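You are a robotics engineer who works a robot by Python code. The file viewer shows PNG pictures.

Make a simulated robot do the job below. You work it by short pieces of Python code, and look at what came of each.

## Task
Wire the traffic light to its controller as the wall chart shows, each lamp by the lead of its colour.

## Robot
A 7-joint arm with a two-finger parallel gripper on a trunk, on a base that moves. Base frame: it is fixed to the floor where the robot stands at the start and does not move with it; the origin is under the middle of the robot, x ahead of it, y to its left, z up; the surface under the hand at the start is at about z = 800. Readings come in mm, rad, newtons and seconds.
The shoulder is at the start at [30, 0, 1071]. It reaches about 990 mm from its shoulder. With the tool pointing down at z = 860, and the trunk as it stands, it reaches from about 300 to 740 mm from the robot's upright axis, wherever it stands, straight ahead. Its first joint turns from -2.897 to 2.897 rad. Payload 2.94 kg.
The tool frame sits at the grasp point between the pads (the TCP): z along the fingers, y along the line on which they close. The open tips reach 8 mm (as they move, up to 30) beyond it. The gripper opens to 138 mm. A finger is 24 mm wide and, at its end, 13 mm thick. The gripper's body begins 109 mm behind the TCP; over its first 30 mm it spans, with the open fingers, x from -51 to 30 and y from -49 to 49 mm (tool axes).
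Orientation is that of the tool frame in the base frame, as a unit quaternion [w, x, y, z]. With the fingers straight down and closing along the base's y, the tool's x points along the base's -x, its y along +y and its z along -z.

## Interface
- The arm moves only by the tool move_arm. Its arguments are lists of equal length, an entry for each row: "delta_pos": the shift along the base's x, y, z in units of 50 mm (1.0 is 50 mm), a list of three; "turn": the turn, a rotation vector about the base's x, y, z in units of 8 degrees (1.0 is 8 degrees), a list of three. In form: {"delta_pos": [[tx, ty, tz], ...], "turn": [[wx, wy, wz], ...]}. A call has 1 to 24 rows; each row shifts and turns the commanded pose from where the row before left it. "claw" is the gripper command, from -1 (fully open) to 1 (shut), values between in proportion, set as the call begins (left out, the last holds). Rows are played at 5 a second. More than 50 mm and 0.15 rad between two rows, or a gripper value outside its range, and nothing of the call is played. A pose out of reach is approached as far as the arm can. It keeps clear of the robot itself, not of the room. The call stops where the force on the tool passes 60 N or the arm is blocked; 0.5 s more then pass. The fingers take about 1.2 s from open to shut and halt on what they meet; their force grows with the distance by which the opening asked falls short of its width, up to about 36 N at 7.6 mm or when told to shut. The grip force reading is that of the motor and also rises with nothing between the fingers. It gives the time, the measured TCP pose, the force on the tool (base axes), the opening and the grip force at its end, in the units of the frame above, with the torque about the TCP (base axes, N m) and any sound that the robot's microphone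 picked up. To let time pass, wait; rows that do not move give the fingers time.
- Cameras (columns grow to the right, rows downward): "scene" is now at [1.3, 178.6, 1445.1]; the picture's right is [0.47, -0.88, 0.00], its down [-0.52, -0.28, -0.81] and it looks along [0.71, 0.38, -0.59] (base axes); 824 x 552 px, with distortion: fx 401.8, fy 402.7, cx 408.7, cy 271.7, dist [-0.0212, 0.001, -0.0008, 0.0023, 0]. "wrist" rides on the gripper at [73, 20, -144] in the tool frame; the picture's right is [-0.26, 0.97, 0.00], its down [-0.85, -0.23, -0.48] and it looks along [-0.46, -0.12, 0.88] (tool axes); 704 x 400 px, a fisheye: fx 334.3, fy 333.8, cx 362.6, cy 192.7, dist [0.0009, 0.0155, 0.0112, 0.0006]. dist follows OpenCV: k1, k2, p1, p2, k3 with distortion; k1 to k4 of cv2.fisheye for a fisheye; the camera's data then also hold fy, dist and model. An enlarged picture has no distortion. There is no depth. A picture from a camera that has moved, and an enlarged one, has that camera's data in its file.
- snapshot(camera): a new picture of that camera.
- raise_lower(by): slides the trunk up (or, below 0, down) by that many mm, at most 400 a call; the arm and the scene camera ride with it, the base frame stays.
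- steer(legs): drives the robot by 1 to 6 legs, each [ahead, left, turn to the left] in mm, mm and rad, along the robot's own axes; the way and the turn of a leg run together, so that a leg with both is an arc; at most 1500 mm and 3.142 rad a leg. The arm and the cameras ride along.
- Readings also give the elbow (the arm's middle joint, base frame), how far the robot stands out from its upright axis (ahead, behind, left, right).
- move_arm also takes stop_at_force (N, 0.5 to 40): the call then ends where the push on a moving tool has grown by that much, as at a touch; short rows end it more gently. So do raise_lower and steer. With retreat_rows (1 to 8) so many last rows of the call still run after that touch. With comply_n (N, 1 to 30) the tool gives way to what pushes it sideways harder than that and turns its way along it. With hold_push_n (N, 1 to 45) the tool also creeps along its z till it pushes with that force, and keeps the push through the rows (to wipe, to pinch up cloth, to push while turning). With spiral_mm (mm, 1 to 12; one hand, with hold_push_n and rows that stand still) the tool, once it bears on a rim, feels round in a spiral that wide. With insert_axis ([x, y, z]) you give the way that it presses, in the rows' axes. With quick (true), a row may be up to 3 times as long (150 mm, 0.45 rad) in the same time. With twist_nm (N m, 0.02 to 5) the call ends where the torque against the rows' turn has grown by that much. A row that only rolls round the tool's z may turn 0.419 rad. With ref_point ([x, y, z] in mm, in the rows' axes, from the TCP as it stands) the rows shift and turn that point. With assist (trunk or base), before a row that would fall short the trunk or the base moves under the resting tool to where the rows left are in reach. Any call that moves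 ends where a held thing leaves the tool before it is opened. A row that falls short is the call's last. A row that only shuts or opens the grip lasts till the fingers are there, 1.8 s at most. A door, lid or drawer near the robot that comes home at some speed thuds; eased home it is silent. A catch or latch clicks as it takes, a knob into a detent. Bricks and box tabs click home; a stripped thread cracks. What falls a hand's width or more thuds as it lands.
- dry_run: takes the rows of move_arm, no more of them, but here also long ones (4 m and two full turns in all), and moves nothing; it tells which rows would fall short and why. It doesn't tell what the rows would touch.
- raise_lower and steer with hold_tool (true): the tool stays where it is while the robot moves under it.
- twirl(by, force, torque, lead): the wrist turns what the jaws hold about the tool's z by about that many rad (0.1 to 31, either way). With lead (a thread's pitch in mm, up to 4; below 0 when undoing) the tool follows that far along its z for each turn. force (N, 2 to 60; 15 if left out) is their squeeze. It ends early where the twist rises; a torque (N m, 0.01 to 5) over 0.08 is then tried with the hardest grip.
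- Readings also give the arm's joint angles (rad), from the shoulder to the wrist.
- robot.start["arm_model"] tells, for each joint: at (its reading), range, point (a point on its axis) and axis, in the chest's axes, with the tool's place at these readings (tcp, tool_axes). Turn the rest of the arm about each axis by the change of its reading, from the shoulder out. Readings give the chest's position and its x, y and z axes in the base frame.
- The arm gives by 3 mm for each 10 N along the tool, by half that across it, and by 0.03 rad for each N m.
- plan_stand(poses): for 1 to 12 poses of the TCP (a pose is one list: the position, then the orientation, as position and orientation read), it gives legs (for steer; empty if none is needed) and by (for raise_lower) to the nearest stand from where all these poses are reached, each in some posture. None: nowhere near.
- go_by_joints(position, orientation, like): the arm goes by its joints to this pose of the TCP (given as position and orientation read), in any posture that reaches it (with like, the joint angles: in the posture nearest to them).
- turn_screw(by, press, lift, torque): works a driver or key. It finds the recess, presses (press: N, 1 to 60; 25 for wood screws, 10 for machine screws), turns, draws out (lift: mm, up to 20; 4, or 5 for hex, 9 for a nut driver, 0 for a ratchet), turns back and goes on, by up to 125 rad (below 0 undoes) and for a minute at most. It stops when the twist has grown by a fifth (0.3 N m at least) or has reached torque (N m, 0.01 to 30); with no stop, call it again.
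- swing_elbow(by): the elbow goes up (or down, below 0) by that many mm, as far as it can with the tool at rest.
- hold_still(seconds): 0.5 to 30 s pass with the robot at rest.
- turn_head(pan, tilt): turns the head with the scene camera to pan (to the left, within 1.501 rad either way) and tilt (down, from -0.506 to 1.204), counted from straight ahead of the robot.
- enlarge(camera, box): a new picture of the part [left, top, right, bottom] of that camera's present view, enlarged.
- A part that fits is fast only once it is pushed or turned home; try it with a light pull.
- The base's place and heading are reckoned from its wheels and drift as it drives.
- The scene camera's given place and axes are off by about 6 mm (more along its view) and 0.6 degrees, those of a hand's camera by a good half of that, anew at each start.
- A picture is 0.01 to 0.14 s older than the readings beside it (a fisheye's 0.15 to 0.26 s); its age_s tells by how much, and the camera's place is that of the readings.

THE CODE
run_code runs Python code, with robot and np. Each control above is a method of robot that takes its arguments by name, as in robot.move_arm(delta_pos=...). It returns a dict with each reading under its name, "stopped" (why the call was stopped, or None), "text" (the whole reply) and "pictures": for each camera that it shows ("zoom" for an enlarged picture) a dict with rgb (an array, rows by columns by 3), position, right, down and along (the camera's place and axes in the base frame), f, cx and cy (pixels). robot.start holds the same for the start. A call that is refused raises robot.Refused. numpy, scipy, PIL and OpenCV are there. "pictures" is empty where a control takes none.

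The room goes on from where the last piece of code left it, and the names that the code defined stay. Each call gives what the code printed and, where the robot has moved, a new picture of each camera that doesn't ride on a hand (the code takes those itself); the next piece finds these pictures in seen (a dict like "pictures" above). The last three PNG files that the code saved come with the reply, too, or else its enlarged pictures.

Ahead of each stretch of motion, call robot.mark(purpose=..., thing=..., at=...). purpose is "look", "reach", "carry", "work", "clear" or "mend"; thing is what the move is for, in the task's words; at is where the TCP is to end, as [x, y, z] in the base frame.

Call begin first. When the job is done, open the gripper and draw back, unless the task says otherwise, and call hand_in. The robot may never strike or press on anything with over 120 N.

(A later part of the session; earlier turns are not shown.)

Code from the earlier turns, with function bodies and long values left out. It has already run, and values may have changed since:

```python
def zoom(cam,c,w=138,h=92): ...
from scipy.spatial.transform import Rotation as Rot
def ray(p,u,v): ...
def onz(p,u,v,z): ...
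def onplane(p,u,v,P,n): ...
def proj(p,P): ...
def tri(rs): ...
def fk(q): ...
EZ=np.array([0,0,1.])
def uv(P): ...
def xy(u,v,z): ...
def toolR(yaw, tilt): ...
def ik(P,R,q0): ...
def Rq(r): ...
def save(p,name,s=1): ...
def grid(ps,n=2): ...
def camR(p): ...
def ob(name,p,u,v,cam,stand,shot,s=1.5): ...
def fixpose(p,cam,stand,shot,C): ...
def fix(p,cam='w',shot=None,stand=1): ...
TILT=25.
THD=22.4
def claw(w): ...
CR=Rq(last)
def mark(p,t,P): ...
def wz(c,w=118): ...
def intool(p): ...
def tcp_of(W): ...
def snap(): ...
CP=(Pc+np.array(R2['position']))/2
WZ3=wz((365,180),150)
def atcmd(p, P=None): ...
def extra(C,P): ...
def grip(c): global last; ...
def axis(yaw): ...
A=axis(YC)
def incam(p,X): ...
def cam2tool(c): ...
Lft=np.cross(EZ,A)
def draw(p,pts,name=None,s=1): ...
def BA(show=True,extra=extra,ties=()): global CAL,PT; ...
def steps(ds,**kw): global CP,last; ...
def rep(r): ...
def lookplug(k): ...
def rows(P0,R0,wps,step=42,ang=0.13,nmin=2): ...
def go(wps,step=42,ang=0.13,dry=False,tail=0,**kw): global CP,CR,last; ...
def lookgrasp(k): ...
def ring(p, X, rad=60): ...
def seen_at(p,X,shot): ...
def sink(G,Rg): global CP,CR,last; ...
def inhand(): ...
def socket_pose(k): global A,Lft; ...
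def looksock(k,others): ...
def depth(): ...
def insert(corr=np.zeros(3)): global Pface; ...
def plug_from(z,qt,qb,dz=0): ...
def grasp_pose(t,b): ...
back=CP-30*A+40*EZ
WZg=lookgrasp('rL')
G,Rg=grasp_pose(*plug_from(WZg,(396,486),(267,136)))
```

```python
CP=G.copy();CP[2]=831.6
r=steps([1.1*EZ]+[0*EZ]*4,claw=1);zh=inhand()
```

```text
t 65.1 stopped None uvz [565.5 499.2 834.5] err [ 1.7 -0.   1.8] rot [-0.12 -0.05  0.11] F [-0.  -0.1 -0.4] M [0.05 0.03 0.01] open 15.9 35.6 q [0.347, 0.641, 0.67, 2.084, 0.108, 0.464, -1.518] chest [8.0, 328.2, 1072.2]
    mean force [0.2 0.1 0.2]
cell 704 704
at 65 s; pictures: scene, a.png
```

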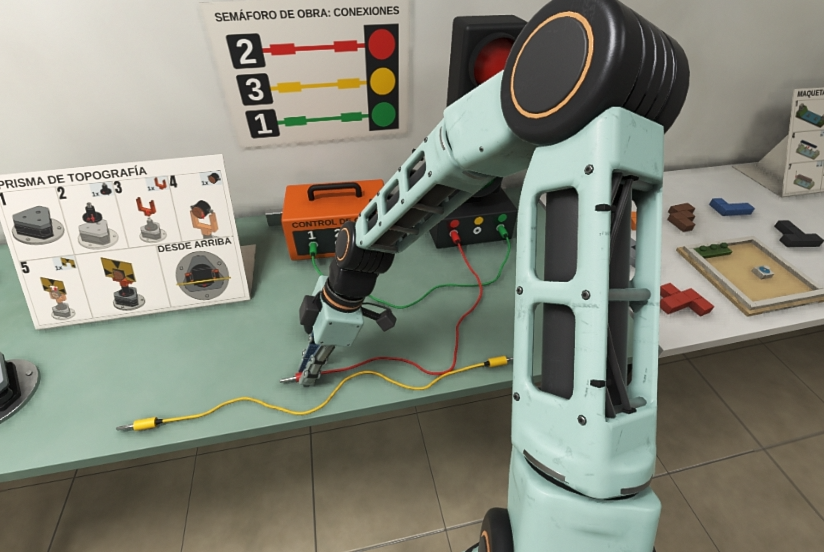

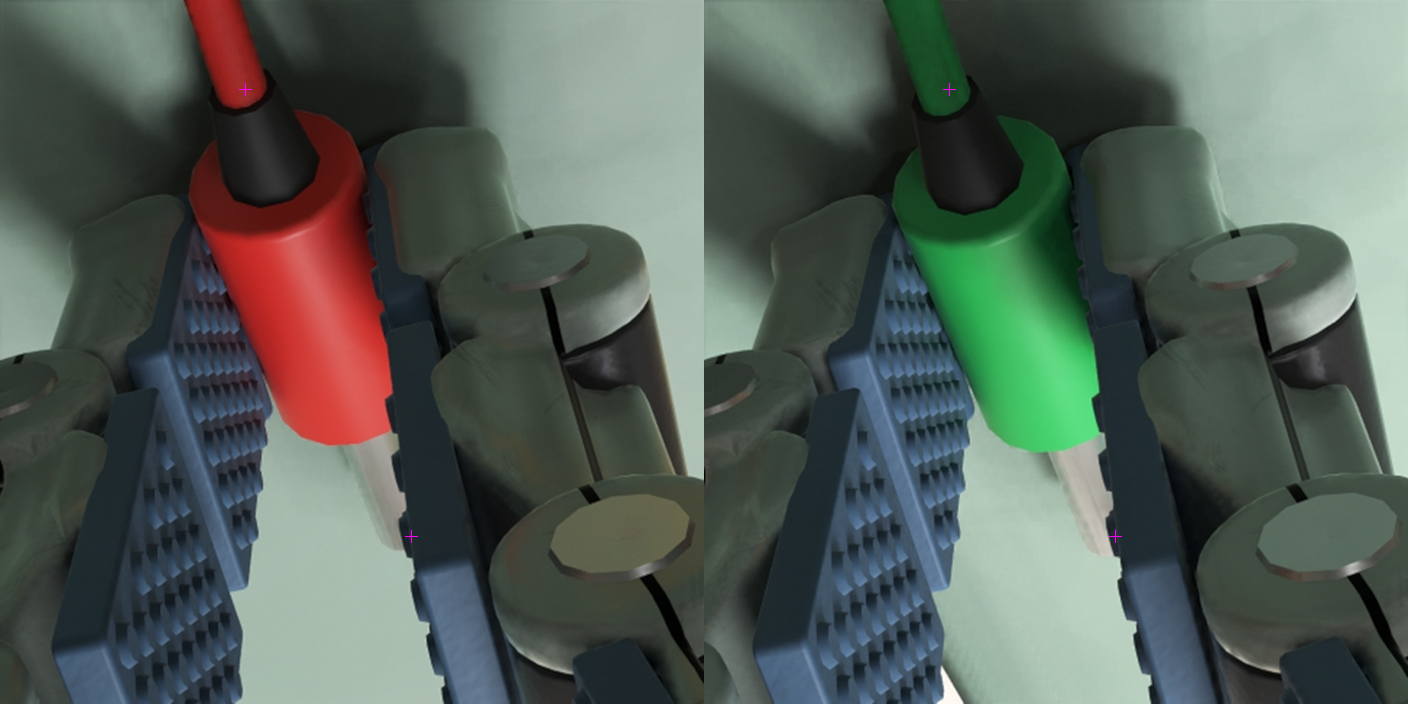

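```python
Pface,Ri=socket_pose('c2');Pface=Pface+0.5*EZ-0.5*A
mark('carry','red lead, left plug to controller socket 2',Pface+30*A)
r=go([(CP+xy(4,-14,50),CR),(xy(655,408,900),toolR(THD+40,TILT)),(Pface-48*A+12*EZ,Ri),(Pface-22*A,Ri,16),(Pface-9*A,Ri,12)],step=28,tail=2)
zs_,found=looksock('c2',['ly'])
```

```text
t 69.6 stopped None uvz [820.5 427.5 869.4] err [ 0.2  2.4 -0.5] rot [-0.14 -0.03 -0.02] F [ 0.1 -0.7 -1.1] M [ 0.02 -0.02  0.  ] open 15.9 35.8 q [-0.468, 0.771, -0.328, 1.517, 0.19, 0.469, 0.175] chest [7.9, 328.1, 1072.2]
    mean force [-0.2 -0.  -0.1]
tcp by camera [821.4 427.2 871.3] vs cmd [1.1 2.1 1.4] [-0.21 -0.08 -0.02]
[array([392.622, 441.132]), array([380.416, 413.811]), array([395.512, 453.876])]
ring [420.8 312.4] expected [428.6 309.5]
ly
cell 704 704
at 70 s; pictures: scene, a.png, w.png
```

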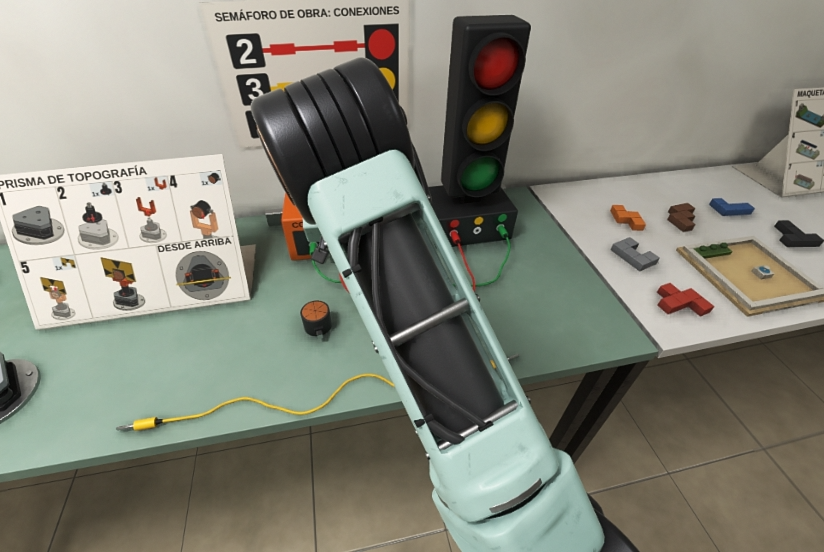

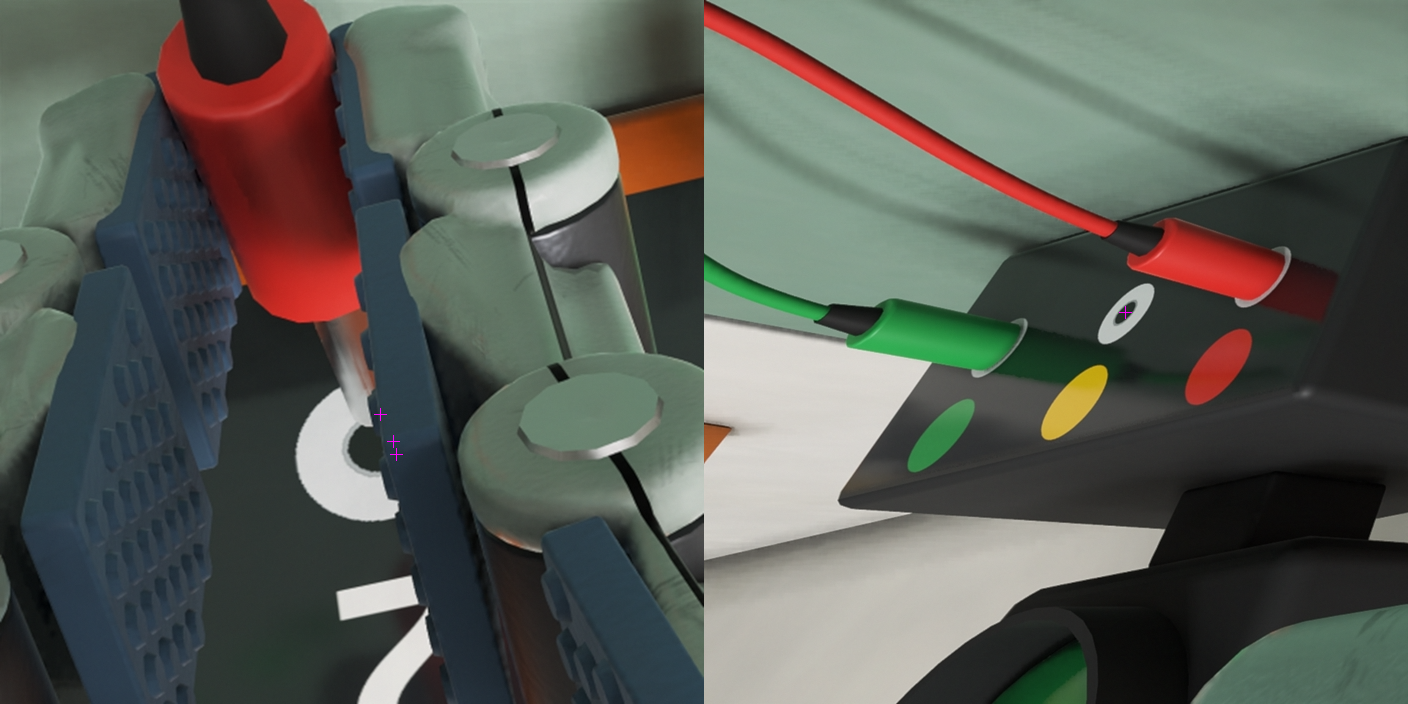

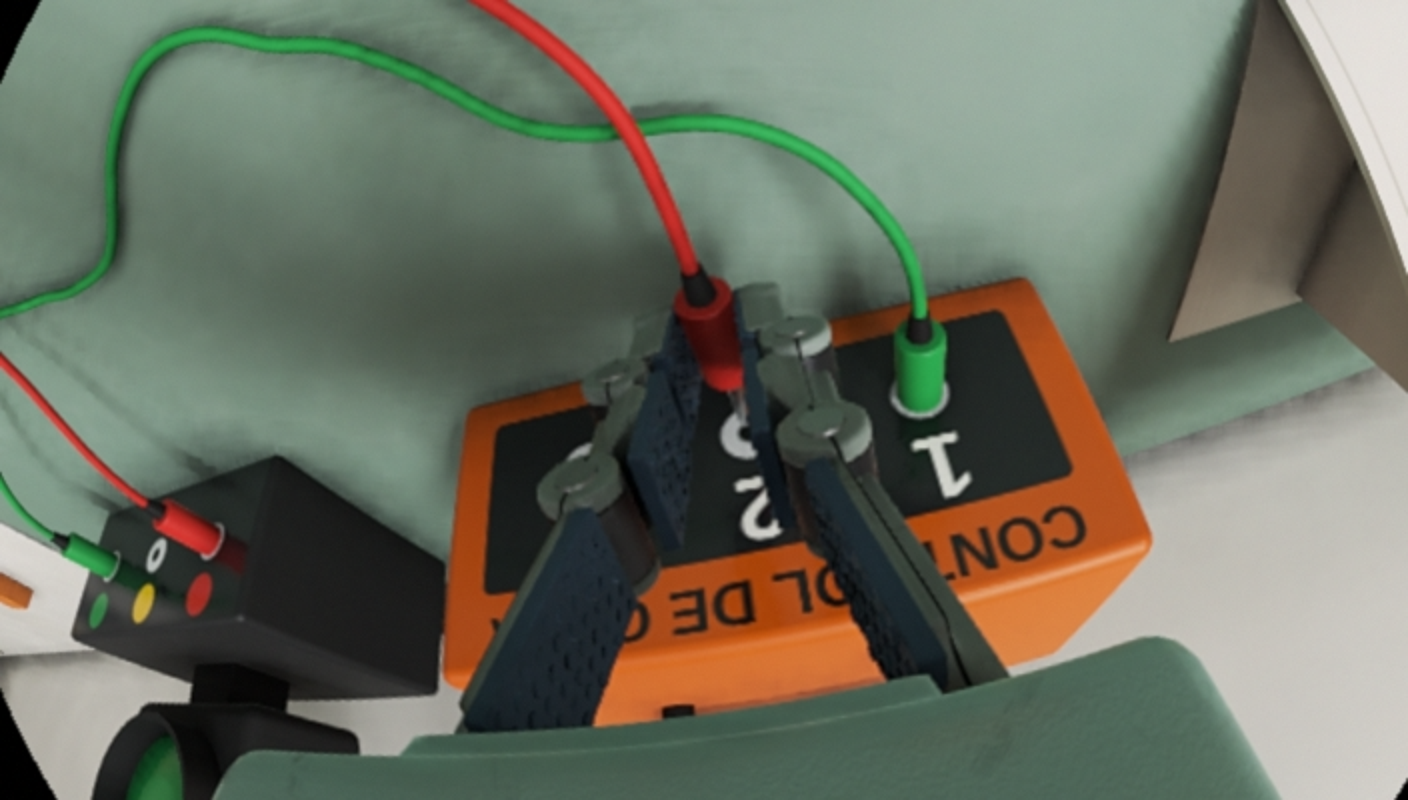

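```python
mark('work','red lead, left plug into controller socket 2',Pface+30*A)
ok=insert(-1.3*Lft-0.3*EZ-0.4*A);print(ok)
save(wz((370,200),118),'a.png');save(lookplug('yL')[1],'b.png')
```

```text
t 71.3 stopped None uvz [837.2 424.3 870.6] err [-0.6  1.5  1. ] rot [-0.25 -0.   -0.04] F [-0.3 -0.4  1.1] M [-0.01 -0.05 -0.04] open 15.9 35.6 q [-0.443, 0.808, -0.321, 1.442, 0.194, 0.504, 0.169] chest [7.9, 328.1, 1072.2]
depth 8.36115512605036
t 73.5 stopped None uvz [858.9 423.3 868.6] err [-4.3  1.9 -1. ] rot [-0.31  0.73 -0.08] F [-10.7  -0.2   2.3] M [-0.    0.26  0.03] open 15.9 35.8 q [-0.412, 0.867, -0.311, 1.319, 0.195, 0.579, 0.164] chest [7.5, 326.8, 1072.0]
    mean force [-10.7  -0.3   1.5]
    heard snap
depth 30.060046264760498
t 74.6 stopped None uvz [858.7 423.2 868.7] err [ 2.9  1.4 -0.9] rot [-0.19 -0.16  0.11] F [ 3.9  1.9 -2.2] M [ 0.06 -0.05  0.04] open 15.9 35.9 q [-0.415, 0.853, -0.311, 1.353, 0.195, 0.543, 0.161] chest [8.4, 328.3, 1072.5]
    mean force [ 5.   1.1 -1.8]
depth 29.805397661365333 pull 4.8888963086645845
True
at 75 s; pictures: scene, a.png, b.png
```

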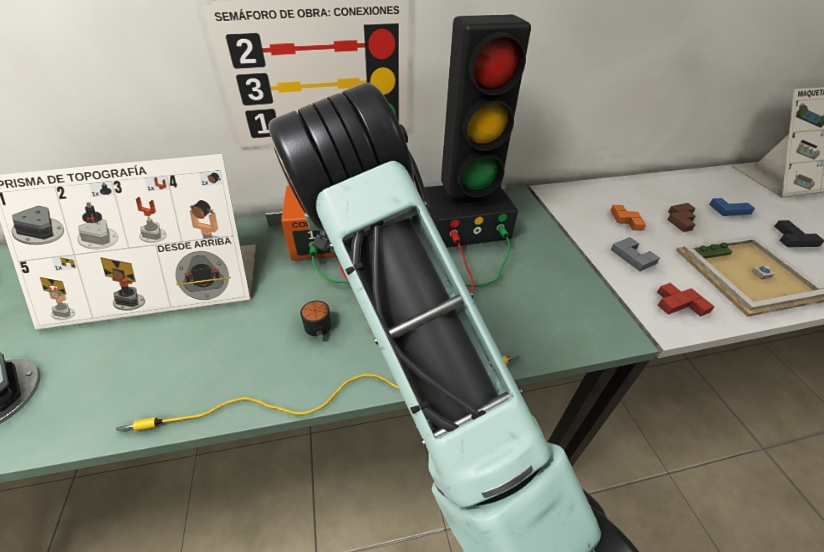

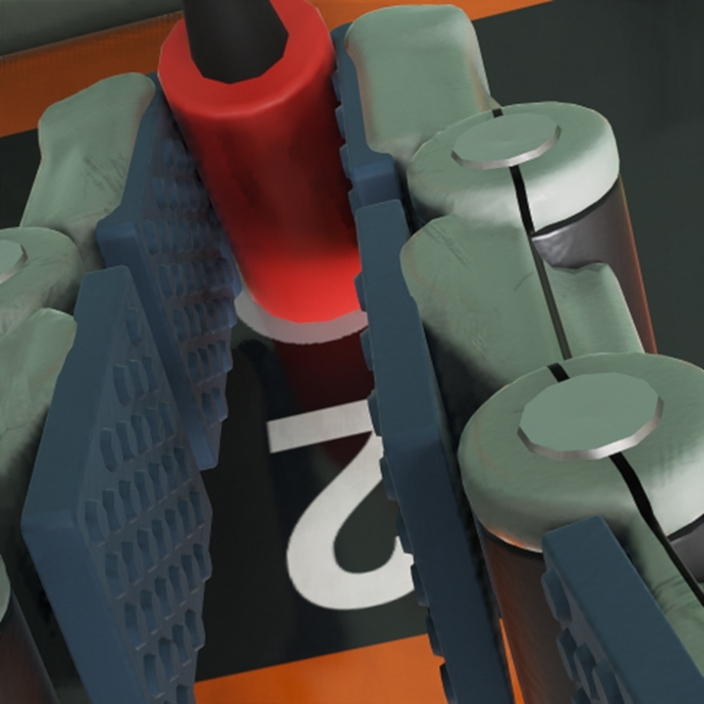

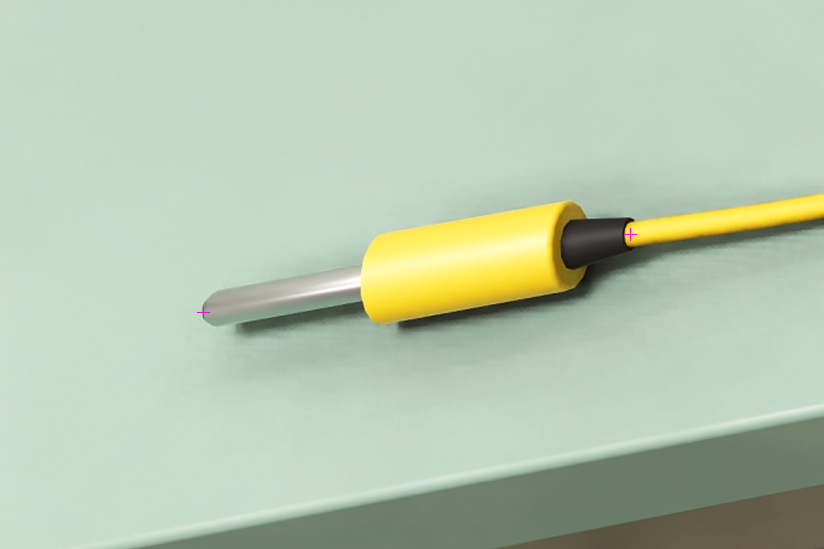

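```python
def grasp_pose(t,b):
    d=t-b;yaw=np.degrees(np.arctan2(d[1],d[0]));a=axis(yaw)
    G=(t+b)/2-21.9*a;G[2]=832.6
    return G,toolR(yaw,TILT)
G,Rg=grasp_pose(PT['yLt'],PT['yLb']);print(uv(G))
back=CP-32*A+45*EZ
mark('clear','red lead, left plug',back)
grip(claw(34))
mark('reach','yellow lead, left plug',G)
r=go([(back,CR,25),(xy(700,540,935),toolR(THD+42,TILT)),(G+xy(10,-15,62),Rg),(G+16*EZ,Rg,22)],tail=1)
WZg=lookgrasp('yL')
```

```text
[521.143 759.281 832.6  ]
t 75.8 stopped None uvz [858.3 422.4 870.8] err [2.6 0.6 1.2] rot [-0.17 -0.05  0.11] F [0.1 0.3 0. ] M [0.   0.01 0.03] open 33.9 0.2 q [-0.414, 0.853, -0.309, 1.351, 0.195, 0.546, 0.159] chest [7.9, 327.9, 1072.5]
    mean force [ 0.3  0.2 -0.6]
t 80.1 stopped None uvz [520.6 760.8 848.1] err [-0.5  1.5 -0.5] rot [ 0.05 -0.17 -0.07] F [ 0.4  0.1 -0.8] M [ 0.01 -0.   -0.02] open 33.9 0.0 q [-0.421, 0.702, 0.463, 1.782, 0.075, 0.412, -0.911] chest [7.7, 327.6, 1072.0]
tcp by camera [521.6 762.  848.9] vs cmd [0.5 2.7 0.3] [ 0.19 -0.07 -0.08]
[array([397.437, 482.077]), array([270.027, 131.431])]
at 80 s; pictures: scene, a.png, w.png
```

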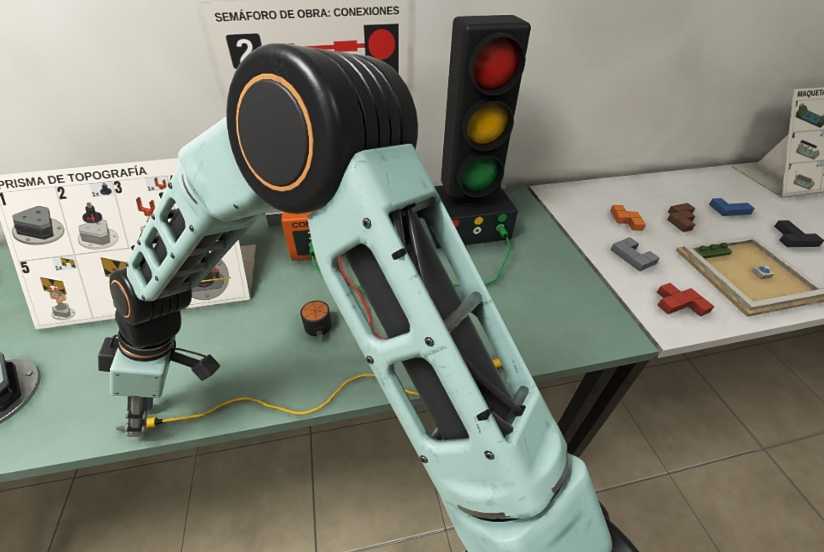

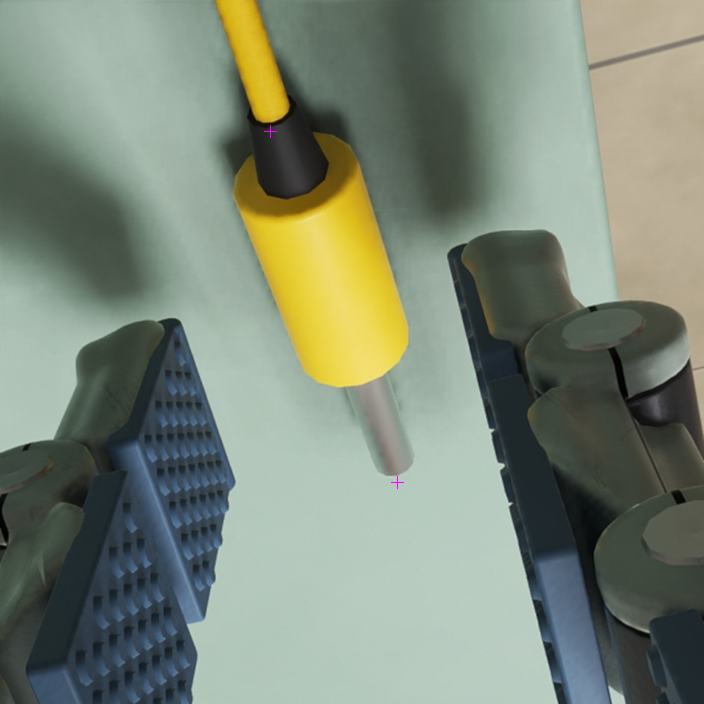

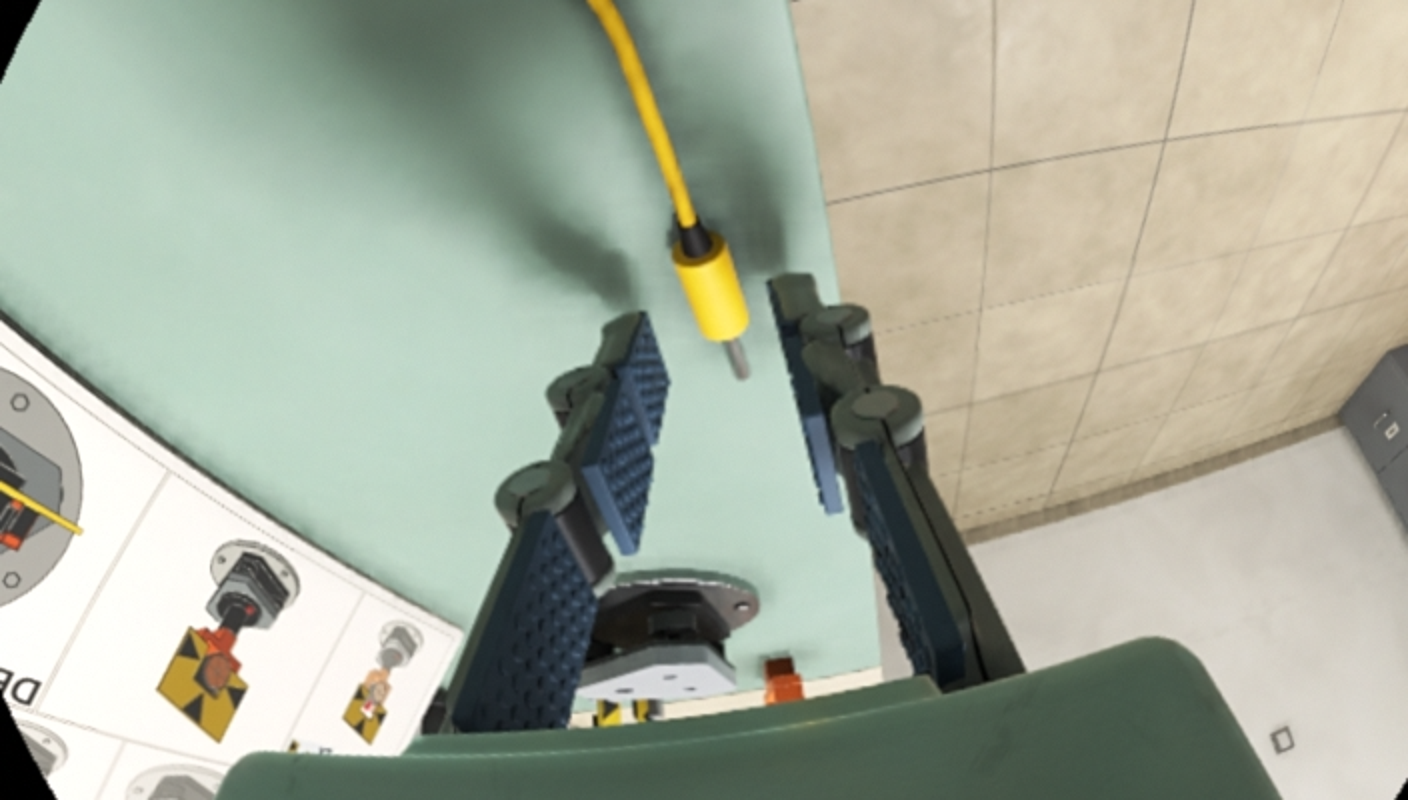

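```python
G,Rg=grasp_pose(*plug_from(WZg,(396,467),(271,110),dz=0.3));print(uv(G))
assert np.linalg.norm((G-CP)[:2])<5
sink(G,Rg);grip(1);zh=inhand()
```

```text
plug [519.9 814.2 806.7] [520.5 742.7 806.3] len 71.5
[520.377 756.546 832.6  ]
t 81.4 stopped None uvz [520.3 758.3 831.9] err [-0.   1.8 -0.7] rot [ 0.05 -0.17  0.09] F [-0.2  0.5  0.3] M [ 0.    0.   -0.03] open 33.9 0.1 q [-0.417, 0.73, 0.461, 1.794, 0.068, 0.375, -0.922] chest [7.8, 327.7, 1072.0]
t 82.2 stopped None uvz [520.3 758.3 831.9] err [-0.   1.8 -0.7] rot [ 0.05 -0.17  0.09] F [0.3 0.3 0.4] M [ 0.05 -0.01 -0.01] open 16.1 35.3 q [-0.417, 0.73, 0.459, 1.794, 0.068, 0.375, -0.922] chest [7.8, 327.7, 1072.0]
    mean force [-0.  -0.2  0.1]
cell 704 704
at 82 s; pictures: scene, a.png
```

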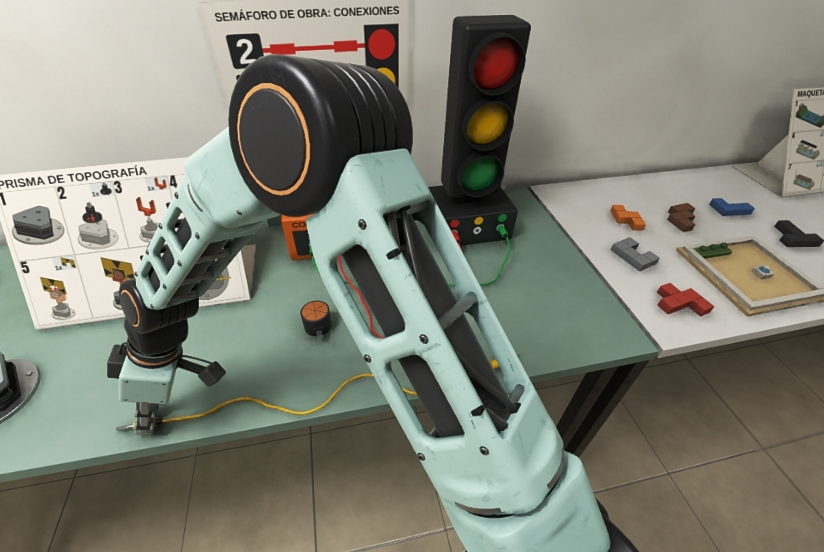

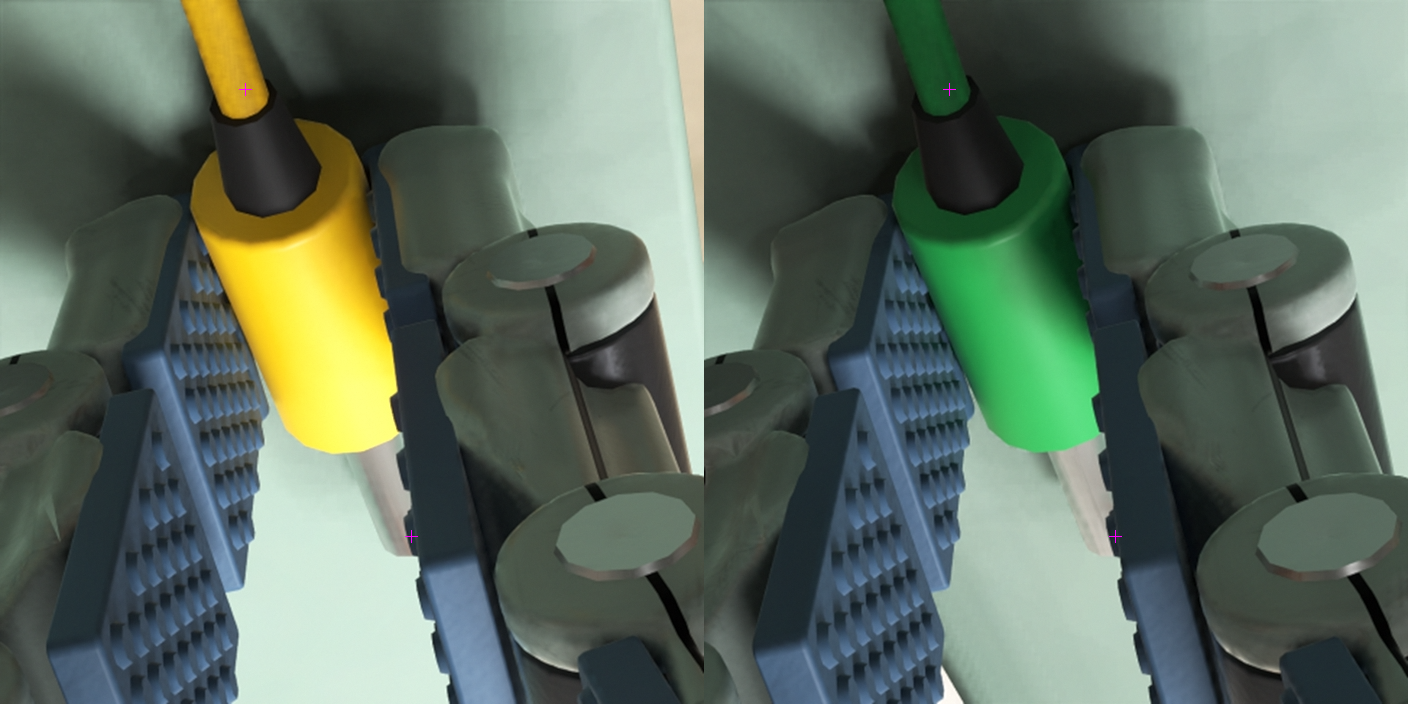

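```python
Pface,Ri=socket_pose('c3');Pface=Pface-1.0*Lft-0.8*A
mark('carry','yellow lead, left plug to controller socket 3',Pface+30*A)
wp=[(CP+xy(6,-6,40),CR,30),(xy(570,700,940),toolR(THD+68,TILT)),(xy(625,560,1035),toolR(THD+35,TILT)),(xy(680,410,1015),toolR(THD+5,TILT)),(Pface-58*A+22*EZ,Ri),(Pface-24*A,Ri,22),(Pface-9*A,Ri,12)]
print(len(rows(CP,CR,wp,42)[0]))
r=go(wp,step=42,tail=2)
zs_,found=looksock('c3',['ly'])
```

```text
22
t 87.1 stopped None uvz [815.6 363.5 869. ] err [-1.1 -0.5 -0.4] rot [-0.06  0.19 -0.12] F [ 0.1  0.1 -0.1] M [-0.01  0.05 -0.01] open 16.1 35.9 q [-0.227, 0.712, -0.127, 1.588, -0.002, 0.417, 0.204] chest [7.8, 327.7, 1071.5]
    mean force [ 0.3  0.1 -0.2]
tcp by camera [816.1 366.1 870.1] vs cmd [-0.6  2.1  0.7] [ 0.07 -0.04 -0.14]
[array([401.957, 444.288]), array([380.416, 413.811]), array([395.512, 453.876])]
ring [425.3 317.9] expected [426.5 308.9]
ly
cell 704 704
at 87 s; pictures: scene, a.png, w.png
```

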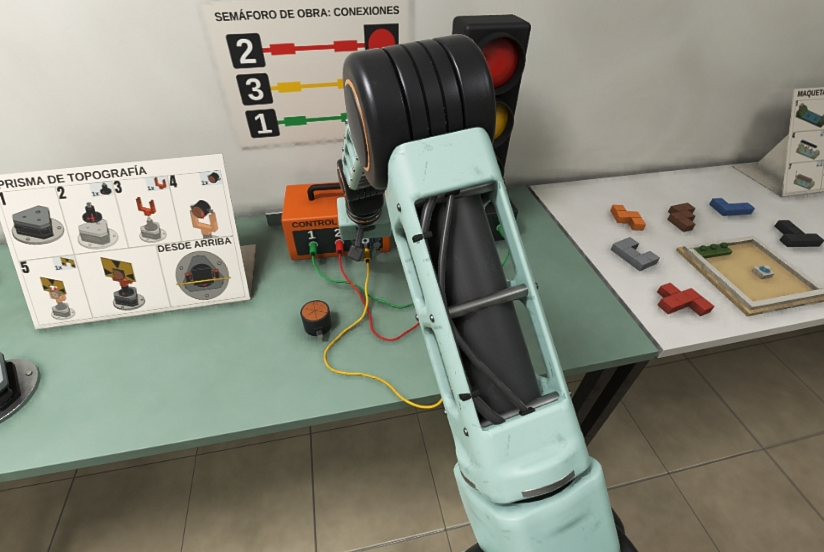

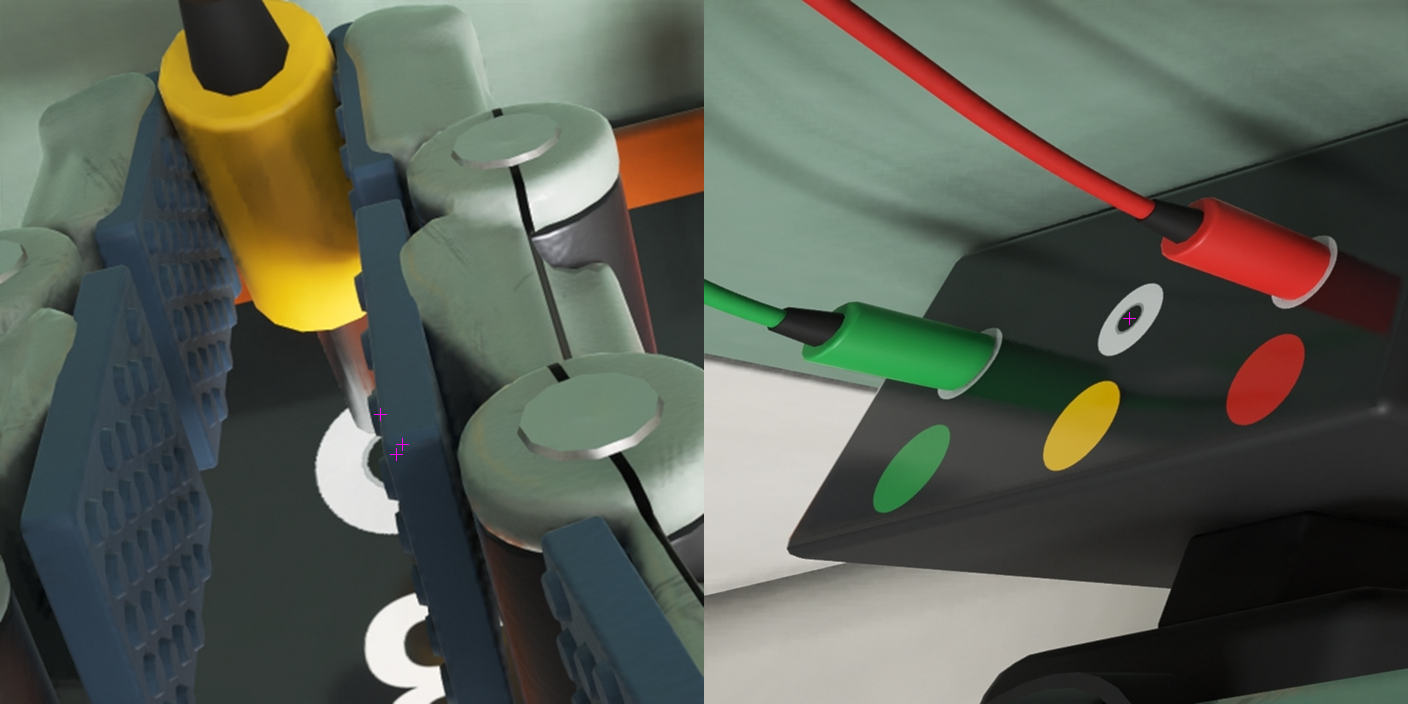

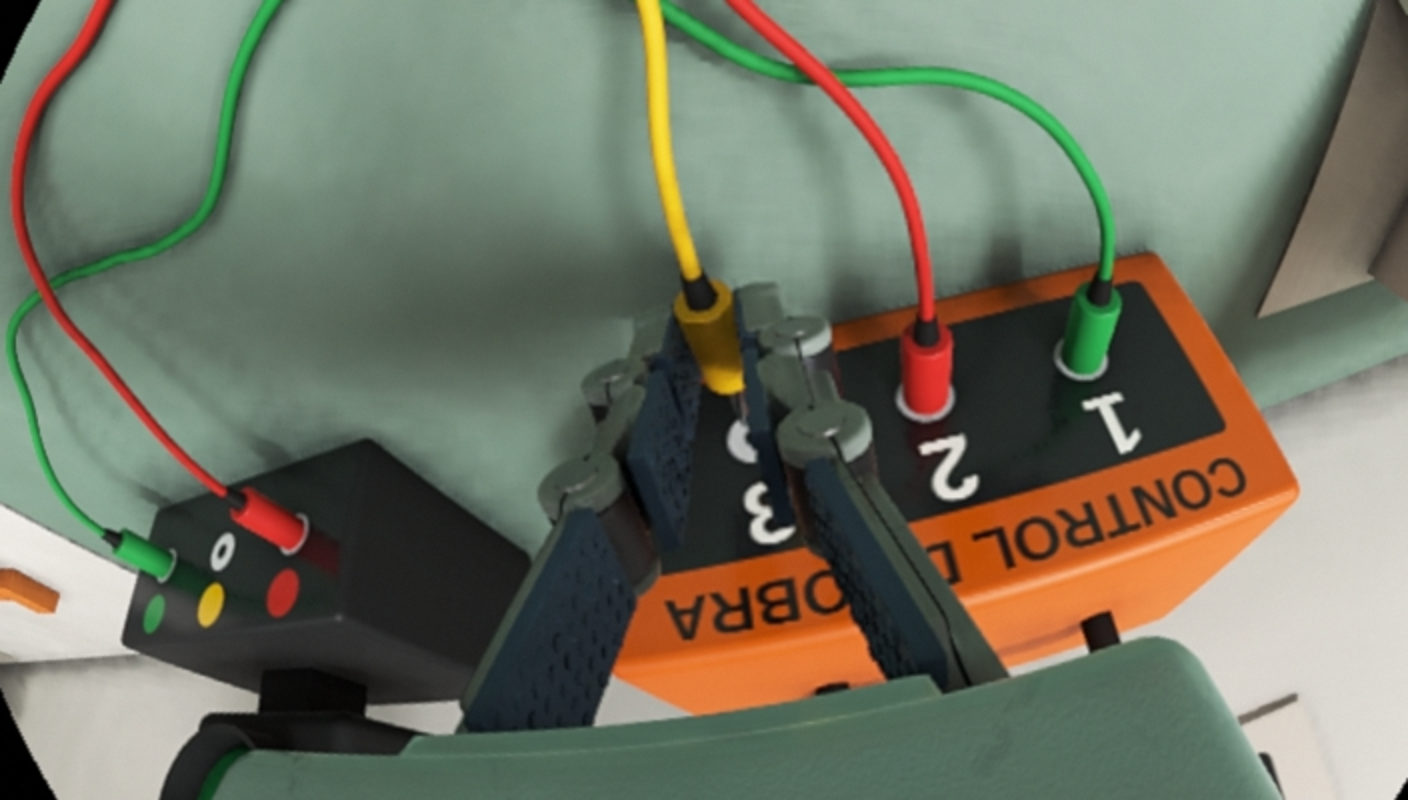

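```python
def insert(corr=np.zeros(3)):
    global Pface
    Pface=Pface+corr
    r=steps([corr+2*A,3*A,3*A,3*A,3*A,4*A],stop_at_force=7);print('depth',depth())
    if r['stopped'] or np.array(r['force'])@A<-4: return False
    r=steps([4*A]*4+[3*A,2.5*A,2*A,2*A,0*A,0*A],stop_at_force=18);print('depth',depth())
    if r['stopped'] or 'heard' not in r: return False
    f=np.array(r['mean force'])@A
    d=min((3-f)/2.0,8)
    r=steps([-d*.4*A,-d*.4*A,-d*.2*A,0*A,0*A]);print('depth',depth(),'pull',np.array(r['mean force'])@A)
    return True
mark('work','yellow lead, left plug into controller socket 3',Pface+30*A)
ok=insert(0.2*Lft+0.2*EZ+0.2*A);print(ok)
save(wz((370,200),118),'a.png');save(zoom('scene',(490,370),210,140),'b.png')
```

```text
t 88.7 stopped None uvz [834.2 364.5 869.1] err [-0.6  1.3 -0.5] rot [-0.04  0.18 -0.23] F [ 0.2 -1.1 -0.6] M [ 0.03 -0.   -0.05] open 16.1 36.1 q [-0.213, 0.754, -0.12, 1.506, 0.002, 0.459, 0.195] chest [7.8, 327.6, 1071.5]
depth 8.325392742766462
t 90.8 stopped None uvz [854.9 362.7 868.9] err [-5.4  0.9 -0.7] rot [-0.02  0.89 -0.14] F [-10.7  -0.8   0.2] M [-0.    0.25 -0.02] open 16.1 35.4 q [-0.194, 0.815, -0.112, 1.386, 0.005, 0.532, 0.183] chest [7.4, 327.6, 1072.2]
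    mean force [-10.   -0.7   0.2]
    heard snap
depth 29.063018083247883
t 91.9 stopped None uvz [854.6 362.7 869. ] err [ 0.8  0.6 -0.6] rot [-0.    0.06  0.01] F [ 1.2 -1.7 -2.8] M [ 0.01  0.04 -0.03] open 16.1 35.6 q [-0.199, 0.803, -0.113, 1.412, 0.003, 0.503, 0.187] chest [8.2, 327.2, 1071.7]
    mean force [ 1.5 -0.5 -2.8]
depth 28.74681850750271 pull 1.5722201481609526
True
at 92 s; pictures: scene, a.png, b.png
```

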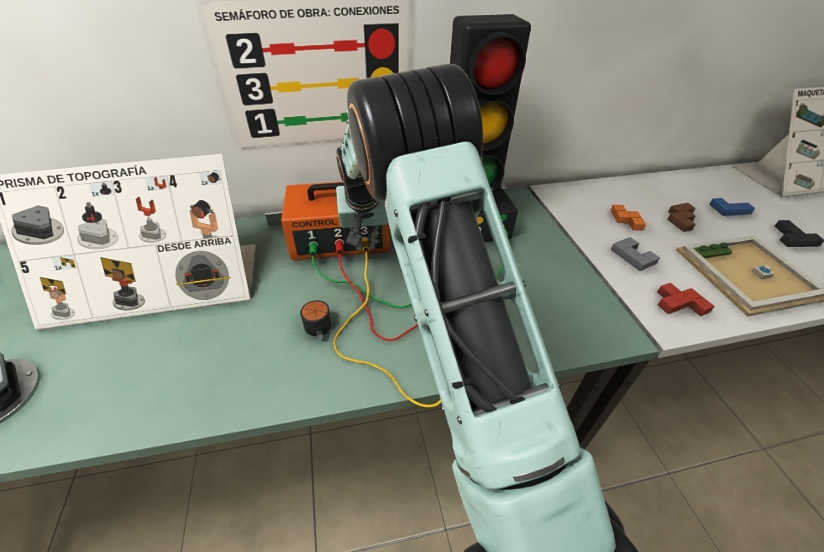

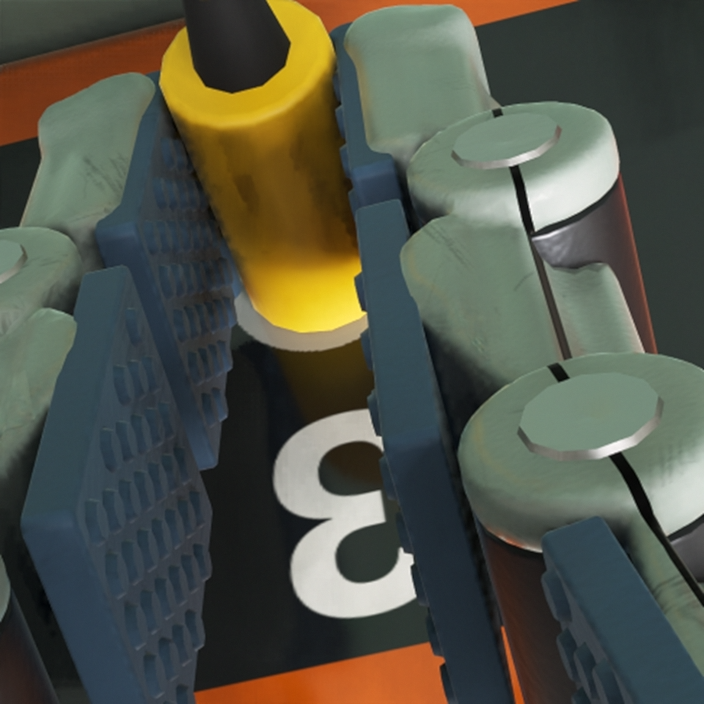

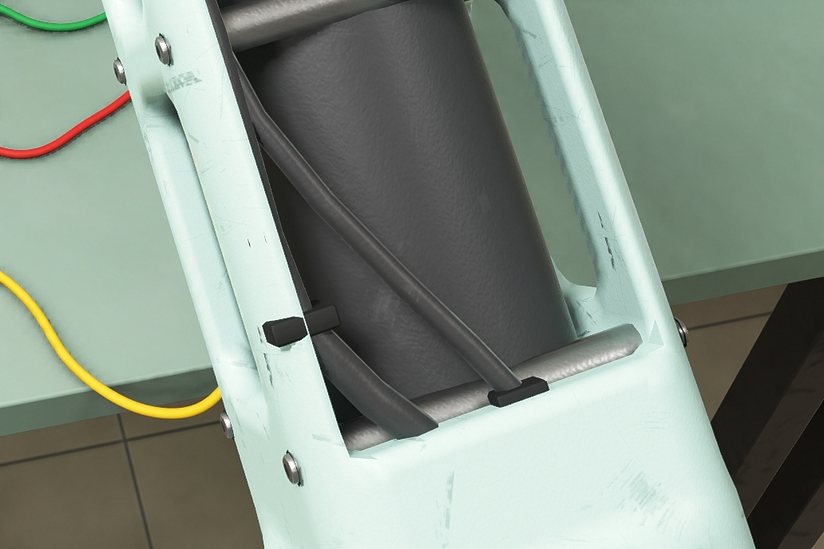

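```python
G,Rg=grasp_pose(PT['yRt'],PT['yRb']);print(uv(G))
back=CP-32*A+45*EZ
mark('clear','yellow lead, left plug',back)
grip(claw(34))
mark('reach','yellow lead, right plug',G)
r=go([(back,CR,25),(G+xy(10,15,70),Rg),(G+28*EZ,Rg,22)],tail=1)
WZg=lookgrasp('yR')
```

```text
[526.108 173.547 832.6  ]
t 92.7 stopped None uvz [854.1 362.9 869.1] err [ 0.3  0.8 -0.5] rot [-0.    0.06  0.01] F [ 0.6  0.3 -0.5] M [-0.02 -0.   -0.02] open 33.5 0.0 q [-0.199, 0.801, -0.113, 1.415, 0.003, 0.501, 0.187] chest [7.7, 327.0, 1071.8]
    mean force [ 0.7 -0.  -0.5]
t 96.6 stopped None uvz [525.8 174.  860.2] err [-0.3  0.4 -0.4] rot [ 0.1  -0.04 -0.2 ] F [0.  0.  0.3] M [ 0.   -0.02 -0.01] open 33.5 0.1 q [-0.792, 0.576, -0.951, 2.255, 0.054, 0.496, 1.457] chest [7.7, 327.0, 1072.1]
tcp by camera [526.8 173.7 860.7] vs cmd [0.7 0.1 0.1] [ 0.03 -0.08 -0.18]
[array([387.404, 422.594]), array([261.288,  64.955])]
at 97 s; pictures: scene, a.png, w.png
```

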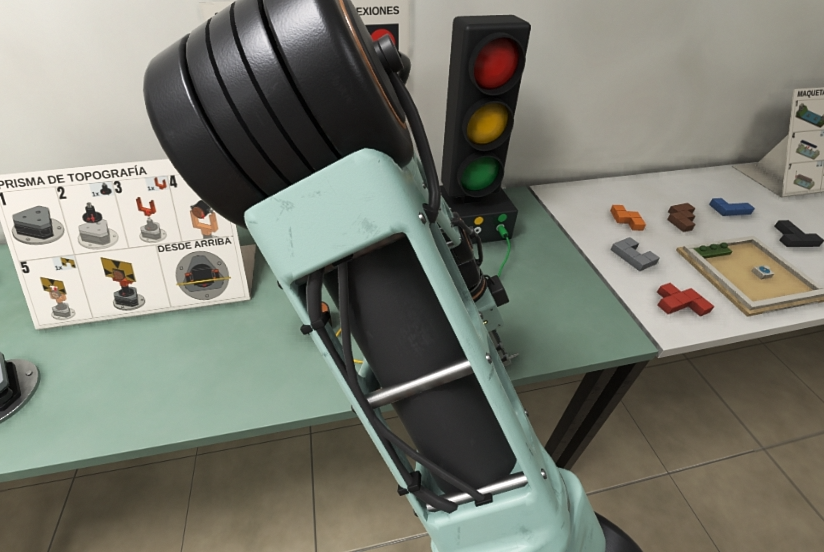

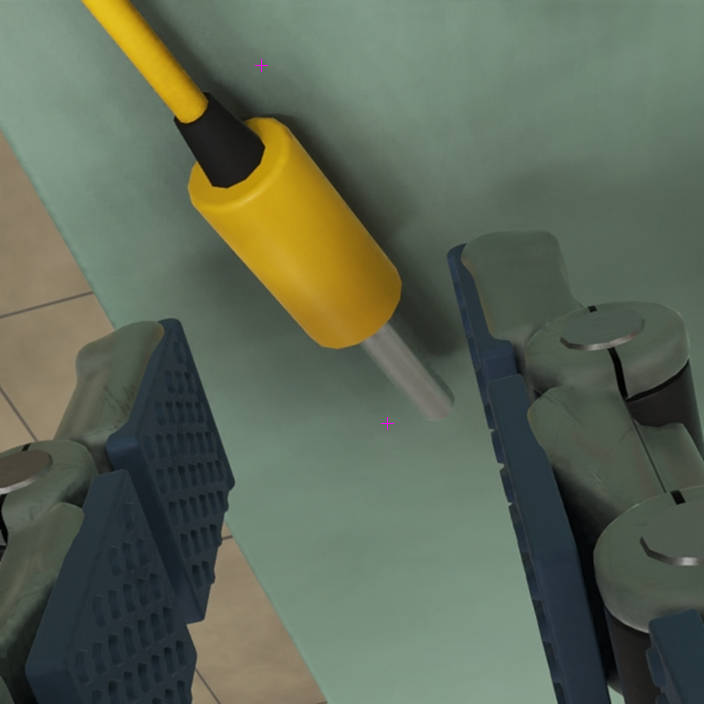

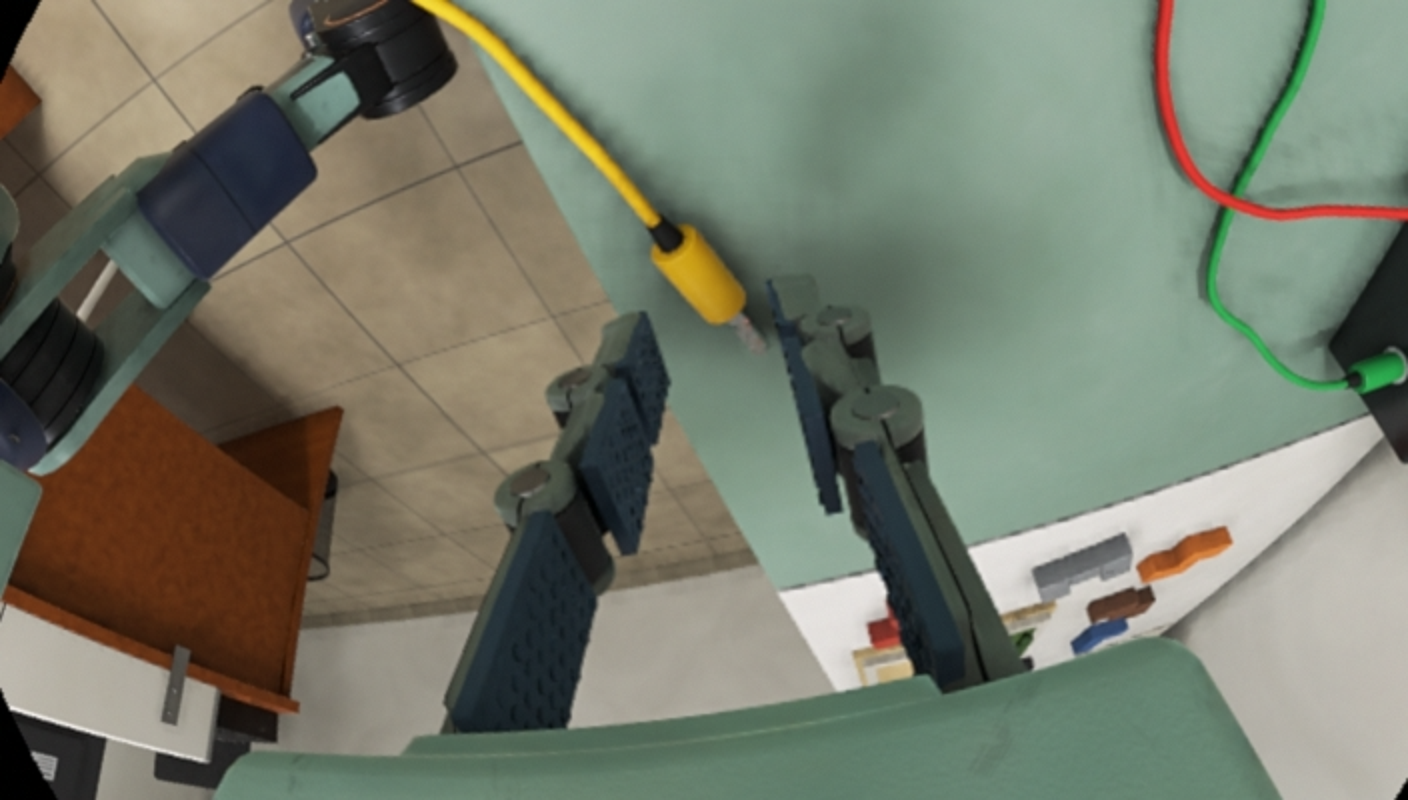

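```python
PT['yRt'],PT['yRb']=plug_from(WZg,(441,411),(191,108),dz=0.5)
G,Rg=grasp_pose(PT['yRt'],PT['yRb']);print(uv(G),np.degrees(Rot.from_matrix(Rg@CR.T).as_rotvec()))
mark('reach','yellow lead, right plug',G)
r=go([(G+14*EZ,Rg)],ang=0.1,tail=1)
WZg=lookgrasp('yR')
```

```text
plug [534.9 115.  806.9] [515.8 184.4 806.5] len 72.0
[519.555 170.797 832.6  ] [-0.    0.   15.47]
t 97.9 stopped None uvz [519.9 172.  845.7] err [ 0.3  1.2 -0.9] rot [-0.02 -0.07 -0.03] F [-0.8  0.4  0.4] M [-0.01  0.01  0.01] open 33.5 0.1 q [-0.761, 0.52, -0.906, 2.375, -0.04, 0.283, 1.293] chest [7.8, 327.1, 1072.1]
tcp by camera [518.1 173.5 847.5] vs cmd [-1.4  2.7  0.9] [ 0.01 -0.02 -0.26]
[array([399.388, 489.766]), array([270.776, 140.146])]
at 98 s; pictures: scene, a.png, w.png
```

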